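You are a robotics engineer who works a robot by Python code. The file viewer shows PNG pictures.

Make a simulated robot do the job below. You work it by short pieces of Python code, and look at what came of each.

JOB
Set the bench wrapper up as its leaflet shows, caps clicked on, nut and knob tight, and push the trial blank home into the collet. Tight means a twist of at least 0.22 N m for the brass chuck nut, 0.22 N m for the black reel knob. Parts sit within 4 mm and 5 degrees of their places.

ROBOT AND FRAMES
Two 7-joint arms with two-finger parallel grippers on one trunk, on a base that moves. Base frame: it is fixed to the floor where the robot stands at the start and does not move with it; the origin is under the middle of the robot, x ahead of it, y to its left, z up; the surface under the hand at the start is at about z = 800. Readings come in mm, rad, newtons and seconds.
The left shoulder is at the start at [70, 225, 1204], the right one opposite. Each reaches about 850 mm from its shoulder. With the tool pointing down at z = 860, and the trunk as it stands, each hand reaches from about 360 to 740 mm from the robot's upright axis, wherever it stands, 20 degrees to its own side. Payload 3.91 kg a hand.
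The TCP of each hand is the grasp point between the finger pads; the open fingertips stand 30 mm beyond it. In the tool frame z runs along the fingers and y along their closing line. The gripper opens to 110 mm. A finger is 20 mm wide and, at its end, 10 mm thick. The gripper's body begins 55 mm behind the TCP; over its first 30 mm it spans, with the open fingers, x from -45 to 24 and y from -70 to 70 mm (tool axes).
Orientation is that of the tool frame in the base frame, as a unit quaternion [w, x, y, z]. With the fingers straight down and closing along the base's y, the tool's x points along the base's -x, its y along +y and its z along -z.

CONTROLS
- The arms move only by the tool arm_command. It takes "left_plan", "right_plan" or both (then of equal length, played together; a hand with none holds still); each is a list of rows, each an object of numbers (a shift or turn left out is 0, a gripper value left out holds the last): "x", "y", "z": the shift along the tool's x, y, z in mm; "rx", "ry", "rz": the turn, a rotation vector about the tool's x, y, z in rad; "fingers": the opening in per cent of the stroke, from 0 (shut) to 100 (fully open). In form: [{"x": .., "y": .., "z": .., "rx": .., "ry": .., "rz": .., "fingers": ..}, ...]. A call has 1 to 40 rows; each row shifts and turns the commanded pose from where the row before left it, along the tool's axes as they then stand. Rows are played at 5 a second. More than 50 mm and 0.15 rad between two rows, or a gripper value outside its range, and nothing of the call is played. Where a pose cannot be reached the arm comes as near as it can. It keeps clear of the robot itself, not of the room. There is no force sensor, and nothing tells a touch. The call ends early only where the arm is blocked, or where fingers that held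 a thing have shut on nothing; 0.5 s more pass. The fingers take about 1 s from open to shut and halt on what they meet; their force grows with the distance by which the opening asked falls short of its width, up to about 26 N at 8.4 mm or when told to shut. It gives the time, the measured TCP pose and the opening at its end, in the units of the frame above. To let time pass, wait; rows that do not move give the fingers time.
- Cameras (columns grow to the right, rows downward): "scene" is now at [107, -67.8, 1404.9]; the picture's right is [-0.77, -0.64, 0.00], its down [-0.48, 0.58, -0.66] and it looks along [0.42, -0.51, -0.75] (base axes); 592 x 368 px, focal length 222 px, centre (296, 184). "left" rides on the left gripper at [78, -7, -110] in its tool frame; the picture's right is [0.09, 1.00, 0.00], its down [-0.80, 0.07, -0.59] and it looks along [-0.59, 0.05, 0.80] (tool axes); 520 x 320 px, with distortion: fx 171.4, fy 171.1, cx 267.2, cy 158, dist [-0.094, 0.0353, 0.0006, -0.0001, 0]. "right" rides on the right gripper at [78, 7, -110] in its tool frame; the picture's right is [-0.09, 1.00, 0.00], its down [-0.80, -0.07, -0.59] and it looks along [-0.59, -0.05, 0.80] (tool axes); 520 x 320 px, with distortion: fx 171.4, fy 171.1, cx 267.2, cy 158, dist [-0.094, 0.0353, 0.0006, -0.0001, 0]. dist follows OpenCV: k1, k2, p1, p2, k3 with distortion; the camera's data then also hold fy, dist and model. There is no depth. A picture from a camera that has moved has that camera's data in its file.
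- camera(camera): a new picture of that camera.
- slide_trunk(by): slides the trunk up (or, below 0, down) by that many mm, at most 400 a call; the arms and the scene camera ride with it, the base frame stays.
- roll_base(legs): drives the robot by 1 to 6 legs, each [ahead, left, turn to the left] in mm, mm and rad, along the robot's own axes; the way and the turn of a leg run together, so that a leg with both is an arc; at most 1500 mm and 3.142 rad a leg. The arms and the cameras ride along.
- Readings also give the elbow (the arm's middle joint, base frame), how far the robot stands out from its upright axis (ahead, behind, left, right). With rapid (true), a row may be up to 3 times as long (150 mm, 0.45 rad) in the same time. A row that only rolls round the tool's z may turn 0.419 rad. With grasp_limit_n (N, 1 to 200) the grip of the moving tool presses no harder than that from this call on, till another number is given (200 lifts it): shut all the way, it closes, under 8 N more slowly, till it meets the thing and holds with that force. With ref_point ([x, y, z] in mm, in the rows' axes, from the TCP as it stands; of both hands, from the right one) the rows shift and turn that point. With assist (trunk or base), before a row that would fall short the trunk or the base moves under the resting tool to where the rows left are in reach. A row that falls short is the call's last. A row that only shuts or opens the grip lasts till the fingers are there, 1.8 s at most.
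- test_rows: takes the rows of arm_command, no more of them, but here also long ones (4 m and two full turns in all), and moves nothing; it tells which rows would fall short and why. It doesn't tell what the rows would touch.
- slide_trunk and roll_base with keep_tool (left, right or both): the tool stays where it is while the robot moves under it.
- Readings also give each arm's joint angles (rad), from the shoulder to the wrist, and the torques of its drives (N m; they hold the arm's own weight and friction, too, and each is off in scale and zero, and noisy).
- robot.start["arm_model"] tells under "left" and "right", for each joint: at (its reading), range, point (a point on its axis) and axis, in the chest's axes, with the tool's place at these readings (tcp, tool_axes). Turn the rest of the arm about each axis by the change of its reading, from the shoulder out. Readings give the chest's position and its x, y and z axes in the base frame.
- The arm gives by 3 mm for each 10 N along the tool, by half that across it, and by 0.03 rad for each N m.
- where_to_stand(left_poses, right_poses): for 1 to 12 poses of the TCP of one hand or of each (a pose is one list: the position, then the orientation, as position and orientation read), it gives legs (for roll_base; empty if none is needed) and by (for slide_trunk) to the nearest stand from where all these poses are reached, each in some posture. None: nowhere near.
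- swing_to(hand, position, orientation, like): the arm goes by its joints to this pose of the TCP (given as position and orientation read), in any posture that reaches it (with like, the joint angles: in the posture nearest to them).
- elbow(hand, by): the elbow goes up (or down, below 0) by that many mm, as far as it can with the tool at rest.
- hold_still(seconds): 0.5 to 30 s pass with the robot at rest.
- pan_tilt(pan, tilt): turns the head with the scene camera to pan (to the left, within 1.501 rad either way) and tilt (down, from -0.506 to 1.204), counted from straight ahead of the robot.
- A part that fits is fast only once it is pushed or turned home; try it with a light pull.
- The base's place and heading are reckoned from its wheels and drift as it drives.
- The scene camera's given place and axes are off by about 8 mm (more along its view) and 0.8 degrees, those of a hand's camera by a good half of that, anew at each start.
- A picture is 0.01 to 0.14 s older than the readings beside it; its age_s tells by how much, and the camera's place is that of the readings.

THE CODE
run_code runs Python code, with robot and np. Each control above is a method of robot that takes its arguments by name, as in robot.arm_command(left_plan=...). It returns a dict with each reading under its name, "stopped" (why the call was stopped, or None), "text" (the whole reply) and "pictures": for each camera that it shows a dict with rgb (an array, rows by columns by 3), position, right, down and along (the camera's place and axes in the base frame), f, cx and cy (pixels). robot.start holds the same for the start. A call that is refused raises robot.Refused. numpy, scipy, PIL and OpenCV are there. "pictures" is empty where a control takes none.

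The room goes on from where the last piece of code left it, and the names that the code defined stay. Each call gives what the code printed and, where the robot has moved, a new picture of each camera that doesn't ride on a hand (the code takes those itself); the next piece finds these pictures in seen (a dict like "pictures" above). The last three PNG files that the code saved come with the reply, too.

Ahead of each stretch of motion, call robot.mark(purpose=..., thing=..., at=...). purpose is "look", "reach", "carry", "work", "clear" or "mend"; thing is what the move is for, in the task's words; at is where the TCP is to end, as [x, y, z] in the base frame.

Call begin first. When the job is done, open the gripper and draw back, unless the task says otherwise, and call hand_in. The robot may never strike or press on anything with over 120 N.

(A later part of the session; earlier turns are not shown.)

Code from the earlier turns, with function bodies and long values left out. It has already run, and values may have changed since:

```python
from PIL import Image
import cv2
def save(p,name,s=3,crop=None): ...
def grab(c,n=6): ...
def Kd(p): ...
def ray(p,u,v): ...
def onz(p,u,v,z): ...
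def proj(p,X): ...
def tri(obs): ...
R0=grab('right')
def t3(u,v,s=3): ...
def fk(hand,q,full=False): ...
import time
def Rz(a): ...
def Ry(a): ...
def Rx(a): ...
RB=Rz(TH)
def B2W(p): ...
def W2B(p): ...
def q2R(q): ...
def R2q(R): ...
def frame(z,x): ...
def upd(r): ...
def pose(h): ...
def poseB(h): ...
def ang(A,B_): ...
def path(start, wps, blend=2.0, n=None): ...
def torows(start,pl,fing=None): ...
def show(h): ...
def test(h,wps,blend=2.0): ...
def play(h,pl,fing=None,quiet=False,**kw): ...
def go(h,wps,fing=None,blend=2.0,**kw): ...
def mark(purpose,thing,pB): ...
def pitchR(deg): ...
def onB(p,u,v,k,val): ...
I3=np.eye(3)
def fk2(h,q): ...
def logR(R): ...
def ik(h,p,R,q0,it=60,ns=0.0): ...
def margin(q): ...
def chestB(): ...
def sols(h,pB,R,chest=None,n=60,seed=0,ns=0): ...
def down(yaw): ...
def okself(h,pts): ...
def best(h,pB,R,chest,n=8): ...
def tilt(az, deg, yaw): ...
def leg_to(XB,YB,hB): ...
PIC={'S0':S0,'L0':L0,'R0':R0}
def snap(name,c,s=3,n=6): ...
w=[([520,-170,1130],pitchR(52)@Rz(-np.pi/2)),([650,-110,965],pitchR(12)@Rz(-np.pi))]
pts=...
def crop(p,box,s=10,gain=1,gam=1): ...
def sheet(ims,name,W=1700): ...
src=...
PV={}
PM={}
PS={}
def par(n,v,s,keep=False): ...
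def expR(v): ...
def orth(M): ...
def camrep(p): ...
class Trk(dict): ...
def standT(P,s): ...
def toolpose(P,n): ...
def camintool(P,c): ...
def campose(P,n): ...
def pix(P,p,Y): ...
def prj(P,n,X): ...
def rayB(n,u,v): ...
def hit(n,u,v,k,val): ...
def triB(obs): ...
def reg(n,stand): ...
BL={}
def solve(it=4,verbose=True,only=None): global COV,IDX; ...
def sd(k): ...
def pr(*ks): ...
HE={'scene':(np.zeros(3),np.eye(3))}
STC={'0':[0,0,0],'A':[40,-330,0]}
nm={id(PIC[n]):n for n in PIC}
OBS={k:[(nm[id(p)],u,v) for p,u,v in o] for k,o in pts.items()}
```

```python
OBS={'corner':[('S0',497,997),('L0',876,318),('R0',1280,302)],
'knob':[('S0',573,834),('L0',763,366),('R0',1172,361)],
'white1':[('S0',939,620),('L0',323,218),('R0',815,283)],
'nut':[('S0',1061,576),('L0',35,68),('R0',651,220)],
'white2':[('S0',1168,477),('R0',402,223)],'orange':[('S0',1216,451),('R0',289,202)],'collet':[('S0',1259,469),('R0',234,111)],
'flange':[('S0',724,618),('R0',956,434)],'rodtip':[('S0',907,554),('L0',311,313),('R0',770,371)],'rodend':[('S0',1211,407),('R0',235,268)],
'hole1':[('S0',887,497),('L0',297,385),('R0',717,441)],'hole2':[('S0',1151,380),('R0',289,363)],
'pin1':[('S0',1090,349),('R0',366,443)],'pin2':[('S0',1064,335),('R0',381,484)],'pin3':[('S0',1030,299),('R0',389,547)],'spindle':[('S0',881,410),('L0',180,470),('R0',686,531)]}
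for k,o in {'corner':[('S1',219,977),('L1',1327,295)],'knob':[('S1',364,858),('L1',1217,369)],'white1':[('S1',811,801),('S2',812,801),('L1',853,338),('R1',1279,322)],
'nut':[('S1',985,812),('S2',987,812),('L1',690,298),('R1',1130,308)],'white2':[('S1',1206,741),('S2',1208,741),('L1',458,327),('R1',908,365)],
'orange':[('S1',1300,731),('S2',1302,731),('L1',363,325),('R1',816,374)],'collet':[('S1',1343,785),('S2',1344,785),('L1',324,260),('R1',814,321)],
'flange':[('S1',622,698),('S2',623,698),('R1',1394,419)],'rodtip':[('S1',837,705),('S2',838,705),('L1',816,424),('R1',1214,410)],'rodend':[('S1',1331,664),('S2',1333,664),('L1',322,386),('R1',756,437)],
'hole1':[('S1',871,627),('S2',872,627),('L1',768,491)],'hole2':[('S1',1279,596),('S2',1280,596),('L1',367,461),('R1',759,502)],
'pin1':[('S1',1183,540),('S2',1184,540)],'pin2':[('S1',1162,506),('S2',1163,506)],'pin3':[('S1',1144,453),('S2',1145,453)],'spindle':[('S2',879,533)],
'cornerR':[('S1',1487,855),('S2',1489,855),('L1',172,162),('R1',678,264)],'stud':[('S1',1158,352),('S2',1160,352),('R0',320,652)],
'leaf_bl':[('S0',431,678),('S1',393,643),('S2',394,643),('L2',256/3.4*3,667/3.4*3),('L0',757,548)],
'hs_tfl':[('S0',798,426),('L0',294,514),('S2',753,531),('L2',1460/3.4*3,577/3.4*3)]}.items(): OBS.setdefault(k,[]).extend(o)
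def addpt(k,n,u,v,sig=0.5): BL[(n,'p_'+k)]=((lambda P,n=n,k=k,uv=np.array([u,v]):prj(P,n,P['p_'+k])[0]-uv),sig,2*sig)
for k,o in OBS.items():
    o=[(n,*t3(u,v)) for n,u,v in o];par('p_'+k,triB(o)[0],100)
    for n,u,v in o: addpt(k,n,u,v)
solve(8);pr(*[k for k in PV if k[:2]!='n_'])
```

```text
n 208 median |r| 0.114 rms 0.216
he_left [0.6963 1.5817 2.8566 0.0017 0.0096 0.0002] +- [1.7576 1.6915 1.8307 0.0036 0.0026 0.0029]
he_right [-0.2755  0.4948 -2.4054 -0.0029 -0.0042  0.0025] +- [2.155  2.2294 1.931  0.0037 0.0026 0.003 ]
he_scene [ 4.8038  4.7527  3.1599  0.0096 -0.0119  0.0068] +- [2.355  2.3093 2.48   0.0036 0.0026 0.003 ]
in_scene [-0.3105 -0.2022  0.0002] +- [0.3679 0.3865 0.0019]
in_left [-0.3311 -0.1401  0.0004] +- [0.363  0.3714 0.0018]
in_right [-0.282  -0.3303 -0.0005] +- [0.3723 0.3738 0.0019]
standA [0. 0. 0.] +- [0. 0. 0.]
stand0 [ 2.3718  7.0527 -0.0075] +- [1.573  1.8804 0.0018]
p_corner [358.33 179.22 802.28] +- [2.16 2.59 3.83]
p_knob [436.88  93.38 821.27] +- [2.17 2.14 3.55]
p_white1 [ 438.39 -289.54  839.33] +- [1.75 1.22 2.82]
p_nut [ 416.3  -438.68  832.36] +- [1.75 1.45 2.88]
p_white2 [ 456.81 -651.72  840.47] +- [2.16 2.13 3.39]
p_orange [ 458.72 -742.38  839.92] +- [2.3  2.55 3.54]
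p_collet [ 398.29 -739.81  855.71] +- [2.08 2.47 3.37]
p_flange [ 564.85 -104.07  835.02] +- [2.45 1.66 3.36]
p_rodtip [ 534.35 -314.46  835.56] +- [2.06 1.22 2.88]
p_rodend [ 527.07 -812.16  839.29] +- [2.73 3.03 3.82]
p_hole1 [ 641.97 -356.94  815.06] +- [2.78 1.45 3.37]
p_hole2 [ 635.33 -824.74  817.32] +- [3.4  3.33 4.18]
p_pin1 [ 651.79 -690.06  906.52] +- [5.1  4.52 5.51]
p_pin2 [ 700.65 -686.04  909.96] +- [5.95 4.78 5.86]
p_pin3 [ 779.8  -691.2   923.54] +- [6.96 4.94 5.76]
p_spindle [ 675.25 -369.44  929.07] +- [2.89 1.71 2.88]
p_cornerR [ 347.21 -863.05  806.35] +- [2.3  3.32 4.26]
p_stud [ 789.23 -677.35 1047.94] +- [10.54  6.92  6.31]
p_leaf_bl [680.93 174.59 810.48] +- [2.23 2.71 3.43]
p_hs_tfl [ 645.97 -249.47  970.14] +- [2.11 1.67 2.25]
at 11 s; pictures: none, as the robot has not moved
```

```python
src2=r'''
from scipy.ndimage import map_coordinates
class Rev:
    def __init__(s,fr,prof,rims,sils,sig=0.45): s.fr=fr;s.prof=prof;s.rims=rims;s.sils=sils;s.sig=sig
    def pts(s,P,D):
        o,R=s.fr(P);pf=np.array(s.prof(P),float);i=D[:,0].astype(int);j=D[:,1].astype(int);hr=pf[i]*(1-D[:,2:3])+pf[j]*D[:,2:3]
        return o+np.c_[hr[:,1]*np.cos(D[:,3]),hr[:,1]*np.sin(D[:,3]),hr[:,0]]@R.T
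    def samples(s,cam,f):
        o,R=s.fr(PV);pf=np.array(s.prof(PV),float);c=R.T@(cam-o);D=[];D2=[];k=f/np.linalg.norm(c)/1.5
        for i in s.rims:
            n=int(np.clip(2*np.pi*pf[i,1]*k,8,70))
            for a in np.arange(n)*2*np.pi/n: D.append([i,i,0,a]);D2.append([i,i,0,a+.01])
        for i in s.sils:
            (h0,r0),(h1,r1)=pf[i],pf[i+1];m=(r1-r0)/(h1-h0);x=(r0+m*(c[2]-h0))/np.hypot(c[0],c[1])
            if abs(x)>=.98: continue
            n=int(np.clip(abs(h1-h0)*k*np.hypot(c[0],c[1])/np.linalg.norm(c),1,30))
            for sg in(1,-1):
                a=np.arctan2(c[1],c[0])+sg*np.arccos(x)
                for t in (np.arange(n)+.5)/n: D.append([i,i+1,t,a]);D2.append([i,i+1,t+.001,a])
        return np.array(D).reshape(-1,4),np.array(D2).reshape(-1,4)
    def bounds(s):
        pf=np.array(s.prof(PV),float);r=pf[:,1].max();return np.array([-r,-r,pf[:,0].min()]),np.array([r,r,pf[:,0].max()])
    def inside(s,L):
        pf=np.array(s.prof(PV),float);h=L[...,2];r=np.hypot(L[...,0],L[...,1])+.25;ins=np.zeros(h.shape,bool)
        for (h0,r0),(h1,r1) in zip(pf,np.roll(pf,-1,0)):
            if abs(h1-h0)>1e-9: ins^=((h0>h)!=(h1>h))&(r<r0+(h-h0)*(r1-r0)/(h1-h0))
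        return ins
class Box:
    def __init__(s,fr,lohi,edges=None,sig=0.6): s.fr=fr;s.lohi=lohi;s.edges=edges;s.sig=sig
    def pts(s,P,D):
        o,R=s.fr(P);lo,hi=map(np.array,s.lohi(P));return o+(lo+(hi-lo)*D)@R.T
    def samples(s,cam,f):
        o,R=s.fr(PV);lo,hi=s.bounds();c=R.T@(cam-o);D=[];D2=[];k=f/np.linalg.norm(c-(lo+hi)/2)/3
        for ax in range(3):
            b,d=[i for i in range(3) if i!=ax]
            for u in(0,1):
                for v in(0,1):
                    key=['*']*3;key[b]=str(u);key[d]=str(v)
                    if s.edges is not None and ''.join(key) not in s.edges: continue
                    n=int(np.clip((hi-lo)[ax]*k,0,50))
                    for t in .05+.9*(np.arange(n)+.5)/max(n,1):
                        e=np.zeros(3);e[ax]=t;e[b]=u;e[d]=v;D.append(e.copy());e[ax]+=.001;D2.append(e)
        return np.array(D).reshape(-1,3),np.array(D2).reshape(-1,3)
    def bounds(s): return tuple(map(lambda a:np.array(a,float),s.lohi(PV)))
    inside=None
OBJ={};WHEN={}
def add(name,o,first=None,last=None): OBJ[name]=o;WHEN[name]=[0 if first is None else first,1e9 if last is None else last]
def present(k,n): i=list(PIC).index(n);return WHEN[k][0]<=i<WHEN[k][1]
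def gone(k): WHEN[k][1]=len(PIC)
def blocked(ob,X,cam):
    o,R=ob.fr(PV);lo,hi=ob.bounds();L=(X-o)@R;d=R.T@(cam-o)-L;Ld=np.linalg.norm(d,axis=1);d=d/Ld[:,None]+1e-12
    t1=(lo+.1-L)/d;t2=(hi-.1-L)/d;a=np.maximum(np.minimum(t1,t2).max(1),.6);b=np.minimum(np.maximum(t1,t2).min(1),Ld);h=b>a
    if ob.inside is not None and h.any():
        t=a[h,None]+(b-a)[h,None]*np.linspace(0,1,50);h[h.copy()]=ob.inside(L[h,None]+t[...,None]*d[h,None]).any(1)
    return h
def robotmask(n):
    p=PIC[n];m=np.zeros(p['rgb'].shape[:2],np.uint8);t,Rc=campose(PV,n);st=p['st']
    def hull(X):
        Y=(X-t)@Rc;Y=Y[(Y[:,2]>5)&(np.hypot(Y[:,0],Y[:,1])<2.3*Y[:,2])]
        if len(Y)>2: cv2.fillConvexPoly(m,cv2.convexHull(np.round(pix(PV,p,Y)).astype(np.int32)),1)
    G=np.stack(np.meshgrid(*[np.linspace(0,1,5)]*3),-1).reshape(-1,3);SP=np.random.default_rng(0).normal(size=(80,3));SP/=np.linalg.norm(SP,axis=1)[:,None]
    a,A=standT(PV,p['stand'])
    for h in['left','right']:
        tt,R=toolpose(PV,n) if p['cam']==h else (a+A@W2B(st[h+'_position']),A@RB.T@q2R(st[h+'_orientation']));o=st[h+'_opening']/2
        bx=[([-45,-74,-130],[25,74,-55])]
        for s in(1,-1): bx+=[([-10,s*o,-55],[10,s*(o+10),30]),([-11,s*o,-55],[11,s*(o+16),-8])]
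        if p['cam']!=h:
            bx.append(([30,-30,-150],[110,30,-90]));c=W2B(st['chest position']);C=RB.T@np.array(st['chest axes']).T;js=(fk2(h,np.array(st[h+'_joint angles']))[2]@C.T+c)@A.T+a
            for i,j in[(1,3),(3,4),(4,5),(5,6)]: hull(np.concatenate([js[i]*(1-u)+js[j]*u+SP*62 for u in np.linspace(0,1,6)]))
        for lo,hi in bx: hull(tt+(np.array(lo)+(np.array(hi)-np.array(lo))*G)@R.T)
    return m
def visible(n,k,dil=5):
    p=PIC[n];ob=OBJ[k];cam,Rc=campose(PV,n);D,D2=ob.samples(cam,p['f'])
    if not len(D): return None
    X=ob.pts(PV,D);Y=(X-cam)@Rc;ok=(Y[:,2]>10)&(np.hypot(Y[:,0],Y[:,1])<2*Y[:,2])
    uv=prj(PV,n,X);H,W=p['rgb'].shape[:2];ok&=(uv[:,0]>3)&(uv[:,0]<W-4)&(uv[:,1]>3)&(uv[:,1]<H-4)
    if 'mask' not in p: p['mask']=robotmask(n)
    if ('m',dil) not in p: p[('m',dil)]=cv2.dilate(p['mask'],np.ones((dil,dil),np.uint8))
    ok[ok.copy()]=p[('m',dil)][np.round(uv[ok,1]).astype(int),np.round(uv[ok,0]).astype(int)]==0
    for k2,o2 in OBJ.items():
        if ok.any() and present(k2,n): ok[ok.copy()]=~blocked(o2,X[ok],cam)
    if not ok.any(): return None
    tg=prj(PV,n,ob.pts(PV,D2[ok]))-uv[ok];tg/=np.linalg.norm(tg,axis=1)[:,None]+1e-12
    return D[ok],uv[ok],np.c_[-tg[:,1],tg[:,0]]
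MEAS={};SKIP=set()
def measure(ns,ks=None,rng=2.0,thr=5.0):
    for n in ns:
        p=PIC[n]
        if 'spl' not in p:
            from scipy.ndimage import spline_filter
            im=cv2.GaussianBlur(p['f32'],(0,0),0.6) if p['cam']=='scene' else p['f32']
            p['spl']=[spline_filter(im[...,c].astype(float),3) for c in range(3)]
        for k in (ks or list(OBJ)):
            BL.pop((n,k),None);MEAS.pop((n,k),None)
            if not present(k,n) or (n,k) in SKIP: continue
            v=visible(n,k)
            if v is None: continue
            D,uv,nr=v;s=np.arange(-rng-.25,rng+.26,.125);Q=uv[:,None]+s[None,:,None]*nr[:,None]
            I=np.stack([map_coordinates(c,[Q[...,1],Q[...,0]],order=3,prefilter=False,mode='nearest') for c in p['spl']],-1)
            g=np.linalg.norm(I[:,4:]-I[:,:-4],axis=-1)*2;s=s[2:-2]
            pk=np.zeros_like(g);pk[:,1:-1]=g[:,1:-1]*((g[:,1:-1]>=g[:,:-2])&(g[:,1:-1]>g[:,2:]))
            j=(pk*np.exp(-.5*(s/(rng*.7))**2)).argmax(1);ar=np.arange(len(j));ok=(pk[ar,j]>thr)&(pk[ar,j]>.6*g.max(1))
            if ok.sum()<3: continue
            j=j[ok];ar=ar[ok];a,b,c=g[ar,j-1],g[ar,j],g[ar,j+1];off=s[j]+.125*.5*(a-c)/(a-2*b+c-1e-9)
            m=uv[ok]+nr[ok]*off[:,None];MEAS[(n,k)]=m
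            sg=OBJ[k].sig*np.sqrt(1+(12/b)**2)*(1.3 if p['cam']=='scene' else 1)
            BL[(n,k)]=((lambda P,n=n,k=k,D=D[ok],m=m,nr=nr[ok]:((prj(P,n,OBJ[k].pts(P,D))-m)*nr).sum(1)),sg,0.4)
def over(n,box=None,s=3,ks=None,gam=0.75,meas=True):
    p=PIC[n];H,W=p['rgb'].shape[:2];box=box or (0,0,W,H);im=crop(p,box,s,1,gam).copy()
    f=lambda q:tuple(np.round(((q-box[:2])+.5)*s-.5).astype(int).tolist())
    for k in (ks or OBJ):
        if not present(k,n): continue
        v=visible(n,k,1)
        if v is None: continue
        if meas and s>4:
            for q in MEAS.get((n,k),[]): cv2.circle(im,f(q),2,(0,255,255),-1)
        for q in v[1]: cv2.circle(im,f(q),1 if s<6 else 2,(255,0,255),-1)
    cv2.putText(im,n,(4,16),0,.6,(255,255,0),2);return im
def around(n,X,r=20):
    u=prj(PV,n,np.array(X,float))[0];H,W=PIC[n]['rgb'].shape[:2];x=int(np.clip(u[0]-r,0,W-2*r));y=int(np.clip(u[1]-r,0,H-2*r));return (x,y,x+2*r,y+2*r)
'''
exec(src2)
par('zt',802,4);par('tab',[353,-863,179,892,-0.0105],[20,20,20,20,.03])
add('table',Box(lambda P:(np.array([P['tab'][0],-340,0]),Rz(P['tab'][4])),lambda P:([0,P['tab'][1]+340,P['zt'][0]-18],[P['tab'][3]-P['tab'][0],P['tab'][2]+340,P['zt'][0]]),['*01','*11','1*1'],sig=1.2))
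def up(k): return lambda P:(np.array([P[k+'_xy'][0],P[k+'_xy'][1],P['zt'][0]]),I3)
def tube(k): return lambda P:[(0,P[k][2]),(0,P[k][1]),(P[k][0],P[k][1]),(P[k][0],P[k][2])]
par('white',[36,22,8],3);par('orange',[36,18,8],[3,3,.01]);par('nut',[28,20,5],3);par('cap',[16,10,0],[3,3,1e-6]);par('collet',[50,9,13,8,6,3.5],[4,2,2,3,3,1])
par('knob',[18,18,10,8,3],[3,3,3,1,1]);par('tape',[12,18,50,22],[5,4,4,3]);par('flange',[12,3,56,18,13,4],[5,1,4,4,3,1])
def colprof(P): L,r,R_,hl,cl,b=P['collet'];return [(0,b),(0,r),(L-hl-cl,r),(L-hl,R_),(L,R_),(L,b)]
def knobprof(P): L,r,t,r2,b=P['knob'];return [(0,b),(0,r2),(L-t,r2),(L-t,r),(L,r),(L,b)]
def tapeprof(P): z,t,r,b=P['tape'];return [(z,b),(z,r),(z+t,r),(z+t,b)]
def flprof(P): z,t,r,hl,hr,b=P['flange'];return [(z,b),(z,r),(z+t,r),(z+t,hr),(z+t+hl,hr),(z+t+hl,b)]
SHAPE={'white1':(tube('white'),[1,2,3],[1]),'white2':(tube('white'),[1,2,3],[1]),'orange':(tube('orange'),[1,2],[1]),'nut':(tube('nut'),[1,2,3],[1]),
'cap1':(tube('cap'),[1,2],[1]),'cap2':(tube('cap'),[1,2],[1]),'cap3':(tube('cap'),[1,2],[1]),'collet':(colprof,[1,3,4,5],[1,2,3]),'knob':(knobprof,[3,4,5],[3]),'tape':(tapeprof,[1,2,3],[1]),'flange':(flprof,[2,3,4,5],[3])}
ini={k:PV['p_'+k][:2] for k in ['white1','white2','orange','nut','collet','knob','flange']}
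for k,uv,z in [('cap1',(433,884),819),('cap2',(637,859),819),('cap3',(730,802),819),('tape',(448,712),833)]: ini[k]=hit('S1',*t3(*uv),2,z)[:2]
for k in SHAPE: par(k+'_xy',ini[k],20);add(k,Rev(up(k),*SHAPE[k]))
par('ma',[682,-329,-0.014],[20,20,.03])
def MF(P): m=P['ma'];return np.array([m[0],m[1],0]),Rz(m[2])
def M2B(p,P=None): o,R=MF(PV if P is None else P);return o+R@np.array(p,float)
def B2M(p): o,R=MF(PV);return (np.array(p,float)-o)@R
AXP=frame([0,1,0],[1,0,0]);AXM=frame([0,-1,0],[1,0,0])
for nme,uv,k,v in [('hs fr bot',(842,628),2,812),('hs fl bot',(776,632),2,812),('hs tbr',(832,469),2,970),('hs tfr',(835,527),2,970),('plate fl',(772,648),2,812),('plate fr',(1302,607),2,812),('plate back',(900,501),2,812),('steady f bot',(1216,604),2,812),('steady b bot',(1181,541),2,812),('post f',(1171,524),2,812),('post b',(1153,493),2,812)]:
    print(nme,B2M(hit('S2',*t3(*uv),k,v)))
for k in ['spindle','pin1','pin2','pin3','stud','hs_tfl','hole1','hole2']: print(k,B2M(PV['p_'+k]))
t0=time.time()
for rg in (3,2,1.5):
    measure(list(PIC),rng=rg);solve(2)
print(time.time()-t0)
pr(*[k for k in PV if k[:2] not in('n_',)])
sheet([over('R1',(240,70,520,170),6),over('L1',(90,70,410,180),5),over('S1',(100,200,460,310),5)],'a.png',1900)
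```

```text
hs fr bot [-35.145   5.395 812.   ]
hs fl bot [-33.952  78.889 812.   ]
hs tbr [ 49.634   2.972 970.   ]
hs tfr [-38.557   2.178 970.   ]
plate fl [-55.621  82.467 812.   ]
plate fr [ -53.493 -516.621  812.   ]
plate back [172.92  -79.454 812.   ]
steady f bot [ -40.156 -422.064  812.   ]
steady b bot [  63.011 -422.166  812.   ]
post f [  94.348 -421.493  812.   ]
post b [ 155.9   -420.483  812.   ]
spindle [ -6.182 -40.528 929.072]
pin1 [ -25.148 -361.448  906.522]
pin2 [  23.65  -356.741  909.957]
pin3 [ 102.865 -360.799  923.539]
stud [ 112.099 -346.818 1047.943]
hs_tfl [-37.14   79.017 970.144]
hole1 [-39.634 -28.502 815.055]
hole2 [ -39.725 -496.345  817.323]
n 3562 median |r| 0.352 rms 0.862
n 3848 median |r| 0.183 rms 0.489
n 3864 median |r| 0.163 rms 0.387
2.3086466789245605
he_left [-0.7112  1.8029  3.204   0.0043  0.0102  0.0009] +- [1.3562 1.2394 1.5609 0.0024 0.0018 0.0021]
he_right [-0.5506  0.3489 -2.3554 -0.0022 -0.0026  0.0041] +- [1.6882 1.8451 1.622  0.0024 0.0018 0.0022]
he_scene [ 4.0238  2.4012  5.0205  0.0053 -0.0108  0.0074] +- [1.5743 1.4163 2.0984 0.0023 0.002  0.002 ]
in_scene [-0.3083 -0.1897  0.0003] +- [0.3114 0.3564 0.0018]
in_left [-0.3842 -0.0499  0.0001] +- [0.2885 0.3286 0.0016]
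in_right [-0.2774 -0.1853 -0.0007] +- [0.2773 0.3313 0.0015]
standA [0. 0. 0.] +- [0. 0. 0.]
stand0 [ 2.7749  5.8706 -0.0064] +- [1.1481 1.366  0.0012]
p_corner [357.66 176.91 805.27] +- [1.74 2.1  2.68]
p_knob [436.02  91.79 823.56] +- [1.76 1.82 2.7 ]
p_white1 [ 438.16 -289.18  840.2 ] +- [1.4  0.99 2.21]
p_nut [ 416.16 -437.96  833.05] +- [1.39 1.17 2.15]
p_white2 [ 457.1  -651.1   839.44] +- [1.82 1.82 2.66]
p_orange [ 459.18 -742.08  838.2 ] +- [1.93 2.2  2.67]
p_collet [ 398.79 -739.53  854.08] +- [1.74 2.12 2.46]
p_flange [ 563.79 -104.89  836.66] +- [1.89 1.41 2.49]
p_rodtip [ 533.85 -314.05  836.  ] +- [1.66 1.01 2.31]
p_rodend [ 527.78 -812.24  836.87] +- [2.31 2.65 2.84]
p_hole1 [ 641.13 -356.45  815.01] +- [2.35 1.24 2.85]
p_hole2 [ 636.14 -824.94  814.51] +- [2.89 2.9  3.17]
p_pin1 [ 653.09 -690.52  903.83] +- [4.76 4.26 4.99]
p_pin2 [ 701.8  -686.31  907.42] +- [5.69 4.6  5.48]
p_pin3 [ 781.44 -691.84  920.33] +- [6.61 4.72 5.3 ]
p_spindle [ 675.12 -369.21  928.3 ] +- [2.51 1.49 2.38]
p_cornerR [ 347.4  -863.21  804.32] +- [1.93 2.85 3.02]
p_stud [ 790.25 -677.32 1045.78] +- [9.62 6.18 5.53]
p_leaf_bl [681.42 173.76 809.59] +- [2.   2.32 2.81]
p_hs_tfl [ 646.15 -249.7   969.09] +- [1.81 1.45 1.9 ]
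zt [804.19] +- [2.06]
tab [ 352.97 -864.84  181.    893.3    -0.01] +- [19.99  2.25  1.9   3.25  0.  ]
white [34.55 24.51 10.38] +- [0.31 0.11 0.14]
orange [35.09 19.14  8.  ] +- [0.52 0.16 0.01]
nut [26.84 23.12  6.4 ] +- [0.37 0.13 0.22]
cap [14.17 10.22  0.  ] +- [0.42 0.1  0.  ]
collet [46.38 10.4  14.07  9.15  5.62  3.66] +- [0.5  0.2  0.15 0.87 2.41 0.24]
knob [18.01 19.59 10.39  8.    3.7 ] +- [0.64 0.16 0.61 1.   0.27]
tape [11.67 17.45 54.86 25.75] +- [0.58 0.36 0.22 0.22]
flange [10.7   2.95 64.85 18.31 14.06  4.7 ] +- [1.08 0.98 0.25 0.55 0.33 0.35]
white1_xy [ 438.83 -288.98] +- [1.28 0.86]
white2_xy [ 457.2  -650.72] +- [1.58 1.47]
orange_xy [ 459.55 -741.66] +- [1.72 1.74]
nut_xy [ 417.33 -438.38] +- [1.31 1.02]
cap1_xy [409.13  27.78] +- [1.44 1.33]
cap2_xy [ 411.55 -138.74] +- [1.3  0.99]
cap3_xy [ 453.64 -214.49] +- [1.33 0.89]
collet_xy [ 399.66 -739.8 ] +- [1.64 1.75]
knob_xy [436.49  92.2 ] +- [1.54 1.48]
tape_xy [566.24  63.85] +- [1.68 1.39]
flange_xy [ 564.45 -105.57] +- [1.55 1.01]
ma [ 682.    -329.      -0.014] +- [20.   20.    0.03]
at 11 s; pictures: a.png
```

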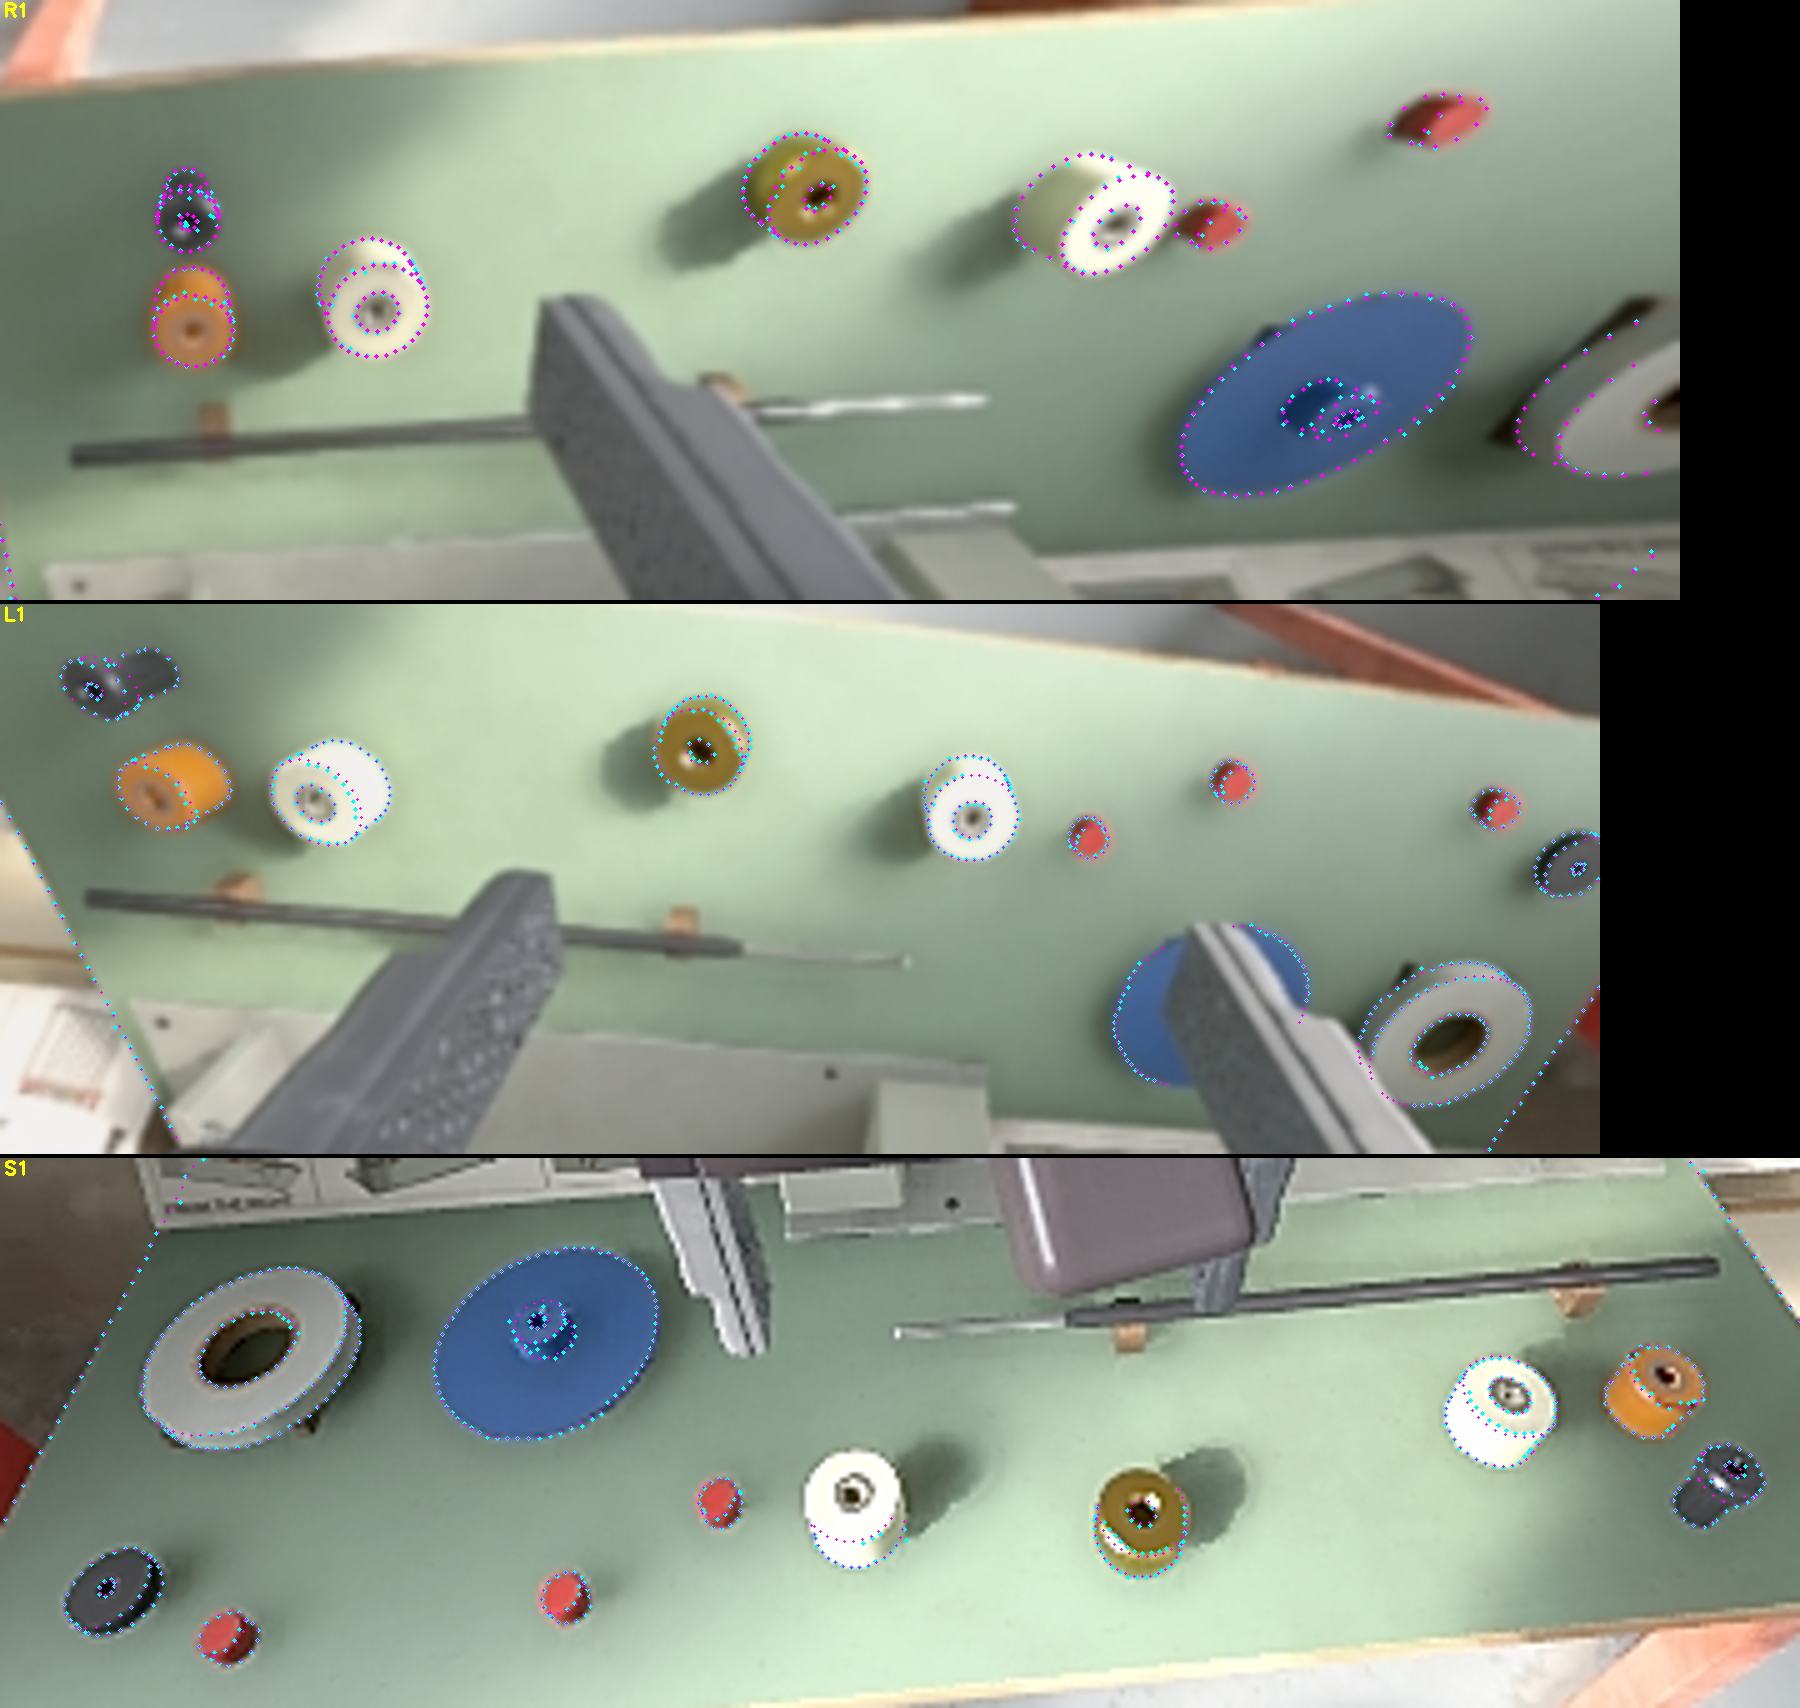

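```python
par('ma',[686,-325,-0.012],[20,20,.03])
par('plate',[-58,168,-520,78,10],[8,8,8,8,2]);par('hs',[40,75,970],5)
par('sp',[930,24,8,17,44,10.5],[8,3,3,3,5,1])
par('steady',[50,-425,10,922],[5,8,3,8]);par('pins',[26,908,-364,4],[3,8,8,.7]);par('post',[118,30,-425,10,1075],[10,4,8,3,15]);par('pin3',[100,922,-364],8)
par('reel',[112,1042,-412,65,3,25,20,-354,3],[12,10,10,2,1,2,4,10,.7])
add('plate',Box(MF,lambda P:([P['plate'][0],P['plate'][2],P['zt'][0]],[P['plate'][1],P['plate'][3],P['zt'][0]+P['plate'][4]]),['0*0','1*1','*01']))
add('hs',Box(MF,lambda P:([-P['hs'][0],0,P['zt'][0]+P['plate'][4]],[P['hs'][0],P['hs'][1],P['hs'][2]]),sig=1.0))
add('steady',Box(MF,lambda P:([-P['steady'][0],P['steady'][1]-P['steady'][2],P['zt'][0]+P['plate'][4]],[P['steady'][0],P['steady'][1],P['steady'][3]]),sig=1.0))
add('post',Box(MF,lambda P:([P['post'][0]-P['post'][1],P['post'][2]-P['post'][3],P['zt'][0]+P['plate'][4]],[P['post'][0]+P['post'][1],P['post'][2],P['post'][4]]),sig=1.0))
def max_(f,A): return lambda P:(M2B(f(P),P),MF(P)[1]@A)
def spprof(P): z,cr,cl,r,L,b=P['sp'];return [(0,b),(0,cr),(cl,cr),(cl,r),(L,r),(L,b)]
add('spindle',Rev(max_(lambda P:[0,0,P['sp'][0]],AXM),spprof,[2,4,5],[3]))
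for k,s in [('pin1',-1),('pin2',1)]:
    add(k,Rev(max_(lambda P,s=s:[s*P['pins'][0],0,P['pins'][1]],AXP),lambda P:[(P['steady'][1]+10,0),(P['steady'][1]+10,P['pins'][3]),(P['pins'][2],P['pins'][3]),(P['pins'][2],0)],[2],[1]))
add('pin3',Rev(max_(lambda P:[P['pin3'][0],0,P['pin3'][1]],AXP),lambda P:[(P['post'][2]+10,0),(P['post'][2]+10,P['pins'][3]),(P['pin3'][2],P['pins'][3]),(P['pin3'][2],0)],[2],[1]))
def reelprof(P): x,z,y,r,t,hr,hl,ty,sr=P['reel'];return [(y-t,0),(y-t,r),(y,r),(y,hr),(y+hl,hr),(y+hl,sr),(ty,sr),(ty,0)]
add('reel',Rev(max_(lambda P:[P['reel'][0],0,P['reel'][1]],AXP),reelprof,[2,3,4],[3]))
par('rod',[534,-314,836,-0.012,0],[5,5,5,.02,.02]);par('rodsh',[3,95,6,498],[1,8,1,8])
def rodfr(P): r=P['rod'];return r[:3],Rz(r[3])@Rx(r[4])@AXM
def rodprof(P): a,l,b,L=P['rodsh'];return [(0,0),(0,a),(l,a),(l,b),(L,b),(L,0)]
add('rod',Rev(rodfr,rodprof,[3,4],[3]))
add('leaflet',Box(lambda P:(np.array([681.,174,806]),Rz(-.011)@Ry(np.radians(30))),lambda P:([0,-422,0],[3,0,302]),[]))
for n in PIC:
    for k in ['pin1','pin2','pin3']: SKIP.add((n,k))
def tie(key,f,s): BL[('tie',key)]=(f,s,1e3)
tie('pin1',lambda P:M2B([-P['pins'][0],P['pins'][2],P['pins'][1]],P)-P['p_pin1'],1.5)
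tie('pin2',lambda P:M2B([P['pins'][0],P['pins'][2],P['pins'][1]],P)-P['p_pin2'],1.5)
tie('pin3',lambda P:M2B([P['pin3'][0],P['pin3'][2],P['pin3'][1]],P)-P['p_pin3'],1.5)
tie('stud',lambda P:M2B([P['reel'][0],P['reel'][7],P['reel'][1]],P)-P['p_stud'],1.5)
for rg in (3,2.5,2,1.5,1.5):
    measure(list(PIC),rng=rg);solve(2)
MK=['ma','zt','plate','hs','sp','steady','pins','post','pin3','reel']
pr(*MK,'rod','rodsh','he_left','he_right','he_scene')
sheet([over('S2',(245,90,445,220),8),over('S0',(245,85,400,190),6),over('R0',(50,110,150,245),6),over('R0',(220,140,280,190),7),over('L0',(50,125,145,200),6),over('L2',(350,100,520,230),4)],'a.png',1700)
```

```text
n 5561 median |r| 0.212 rms 0.702
n 5581 median |r| 0.193 rms 0.594
n 5544 median |r| 0.181 rms 0.476
n 5491 median |r| 0.17 rms 0.381
n 5502 median |r| 0.168 rms 0.373
ma [ 686.0697 -322.6021   -0.0116] +- [1.4106 0.9973 0.0026]
zt [805.07] +- [1.58]
plate [ -55.28  161.22 -519.22   78.     10.78] +- [0.8  1.33 1.57 8.   0.96]
hs [ 43.86  73.84 972.36] +- [0.57 0.75 1.38]
sp [936.47  24.35   4.99  16.82  45.51  10.5 ] +- [1.43 2.65 0.75 0.32 0.83 1.  ]
steady [  50.6637 -423.9127    9.7147  921.5937] +- [0.9977 1.4218 1.4303 1.8757]
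pins [  26.57  902.3  -368.57    4.  ] +- [1.35 2.17 1.82 0.7 ]
post [ 115.78   31.92 -422.37   13.33 1071.72] +- [2.28 1.18 1.8  1.07 7.67]
pin3 [  98.91  921.24 -367.08] +- [4.37 3.72 3.32]
reel [ 116.9  1039.64 -414.93   65.49    3.     22.97   19.38 -358.5     3.  ] +- [3.19 2.18 2.41 0.51 1.   0.33 0.56 2.77 0.7 ]
rod [ 537.25 -314.98  831.91   -0.01   -0.  ] +- [1.27 3.79 1.76 0.   0.  ]
rodsh [  3.    98.73   6.32 496.62] +- [1.   3.79 0.1  3.96]
he_left [-0.7145  2.6506  2.8147  0.0049  0.0101  0.0014] +- [1.1554 1.0559 1.3516 0.0021 0.0016 0.0019]
he_right [-0.6545  1.075  -3.0898 -0.0015 -0.0027  0.0043] +- [1.5809 1.599  1.4899 0.0021 0.0017 0.002 ]
he_scene [ 2.7822  1.5562  4.7539  0.0046 -0.0103  0.007 ] +- [1.3487 1.2295 1.9537 0.0021 0.0019 0.0019]
at 11 s; pictures: none, as the robot has not moved
```

View /workdir/runs/start0/a.png

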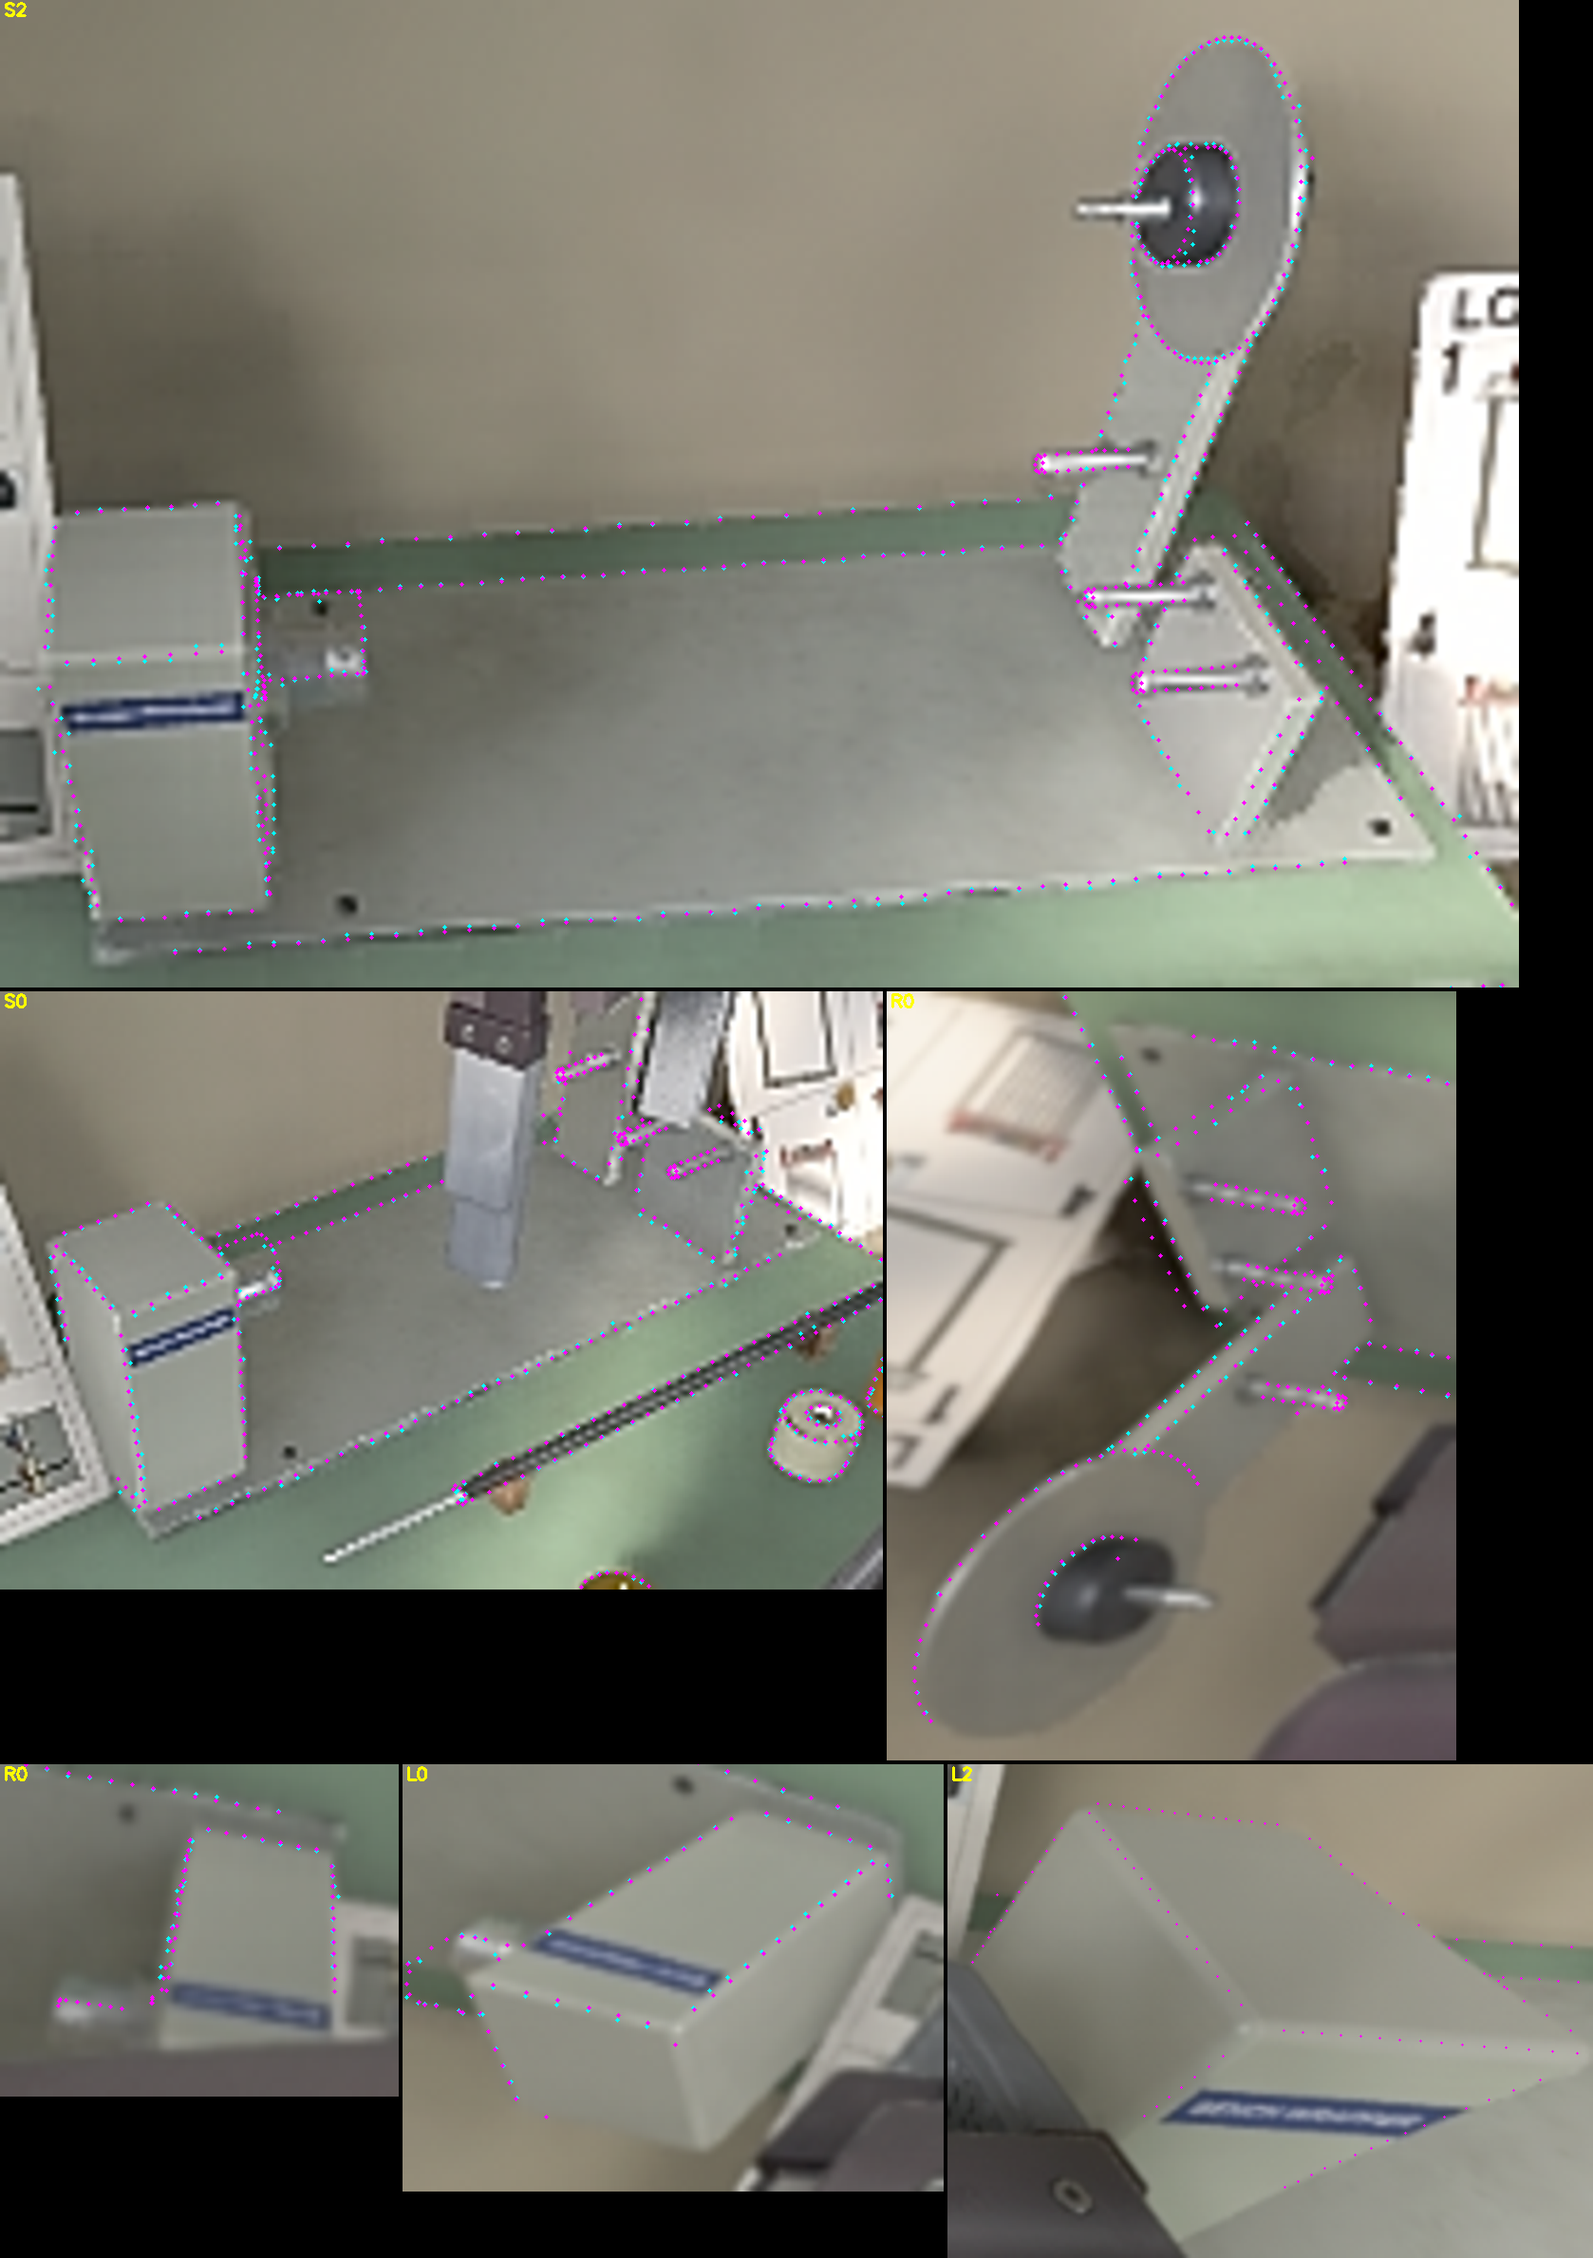

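```python
BODY={'right':[(185,960),(200,915),(375,700),(385,685),(375,655),(408,600),(437,560),(1185,515),(1225,555),(1255,620),(1240,640),(1265,660),(1480,900),(1500,960)],
'left':[(45,960),(295,715),(320,698),(288,650),(340,580),(375,537),(1185,590),(1212,635),(1260,715),(1245,735),(1440,960)]}
src2=src2.replace("bx=[([-45,-74,-130],[25,74,-55])]","bx=[([-45,-74,-130],[25,74,-55])] if p['cam']!=h else []\n        if p['cam']==h: cv2.fillPoly(m,[(np.array(BODY[h])/3).astype(np.int32)],1)")
exec(src2[src2.index('def robotmask'):src2.index('def visible')])
for p in PIC.values():
    for k in ['mask',('m',1),('m',5)]: p.pop(k,None)
par('sp',[919,24,8,17,45,10.5],[4,3,3,3,5,1])
for n in PIC: SKIP.add((n,'spindle'))
OBJ['hs'].sig=2.5;OBJ['steady'].sig=1.5;OBJ['post'].sig=1.5;OBJ['plate'].sig=1.0
def grid(p,box,s=10,gam=0.7,step=5,ptsl=None):
    im=crop(p,box,s,1,gam).copy()
    for x in range(-(-box[0]//step)*step,box[2],step):
        X=int((x-box[0]+.5)*s);cv2.line(im,(X,0),(X,8),(255,255,0),1)
        if x%(2*step)==0: cv2.putText(im,str(x),(X-12,20),0,.4,(255,255,0),1)
        for y in range(-(-box[1]//step)*step,box[3],step): cv2.circle(im,(X,int((y-box[1]+.5)*s)),1,(255,255,0),-1)
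    for y in range(-(-box[1]//step)*step,box[3],step):
        Y=int((y-box[1]+.5)*s)
        if y%(2*step)==0: cv2.putText(im,str(y),(2,Y+4),0,.4,(255,255,0),1)
    for q in (ptsl if ptsl is not None else []): cv2.circle(im,tuple(np.round((q-box[:2]+.5)*s-.5).astype(int).tolist()),2,(255,0,255),-1)
    return im
def prjT(P,n,X):
    a,A=camintool(P,PIC[n]['cam']);return pix(P,PIC[n],(np.atleast_2d(X)-a)@A)
def fingerpts(o):
    X=[]
    for s in (1,-1):
        X+=[[x,s*o/2,z] for x in(10,-10) for z in range(-30,31,5)]+[[x,s*o/2,30] for x in (-5,0,5)]+[[10,s*(o/2+10),z] for z in range(0,31,5)]
    return np.array(X,float)
ims=[]
for n,bs in [('R1',[(150,120,220,195),(322,110,392,185)]),('L2',[(140,115,210,190),(315,125,385,200)])]:
    for b in bs: ims.append(grid(PIC[n],b,11,ptsl=prjT(PV,n,fingerpts(109.8))))
sheet(ims,'a.png',1600)
def centroid(p,u,v,r=4):
    g=p['f32'].mean(2);best=None
    for du in np.arange(-1.5,1.51,.1):
        for dv in np.arange(-1.5,1.51,.1):
            yy,xx=np.mgrid[-r:r+.1:.5,-r:r+.1:.5];w=(xx**2+yy**2<=r*r)
            I=map_coordinates(g,[v+dv+yy,u+du+xx],order=1);e=((I-I[::-1,::-1])**2*w).sum()
            if best is None or e<best[0]: best=(e,u+du,v+dv)
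    return np.array(best[1:])
SCR={'R1':[(473,604),(610,598),(980,575),(1133,563)],'L2':[(434,604),(603,617),(1002,636),(1149,640)]}
ims=[]
for n in SCR:
    for uv in SCR[n]:
        c=centroid(PIC[n],*t3(*uv));b=(int(c[0])-10,int(c[1])-10,int(c[0])+10,int(c[1])+10);ims.append(grid(PIC[n],b,16,ptsl=[c]))
        o,r=rayB(n,*c);t,R=toolpose(PV,n);o=R.T@(o-t);r=R.T@r;print(n,c,o+r*(24-o[0])/r[0])
sheet(ims,'b.png',1320)
```

```text
R1 [155.833 199.5  ] [ 24.    -46.203 -65.659]
R1 [201.5 197.5] [ 24.    -24.823 -65.738]
R1 [325.933 191.033] [ 24.     26.991 -66.393]
R1 [377.533 186.933] [ 24.     48.178 -66.367]
L2 [144.833 200.7  ] [ 24.    -45.01  -66.714]
L2 [200.567 204.133] [ 24.    -23.973 -66.45 ]
L2 [335.167 210.167] [ 24.     28.19  -66.167]
L2 [382.267 212.8  ] [ 24.     48.52  -66.821]
at 11 s; pictures: a.png, b.png
```

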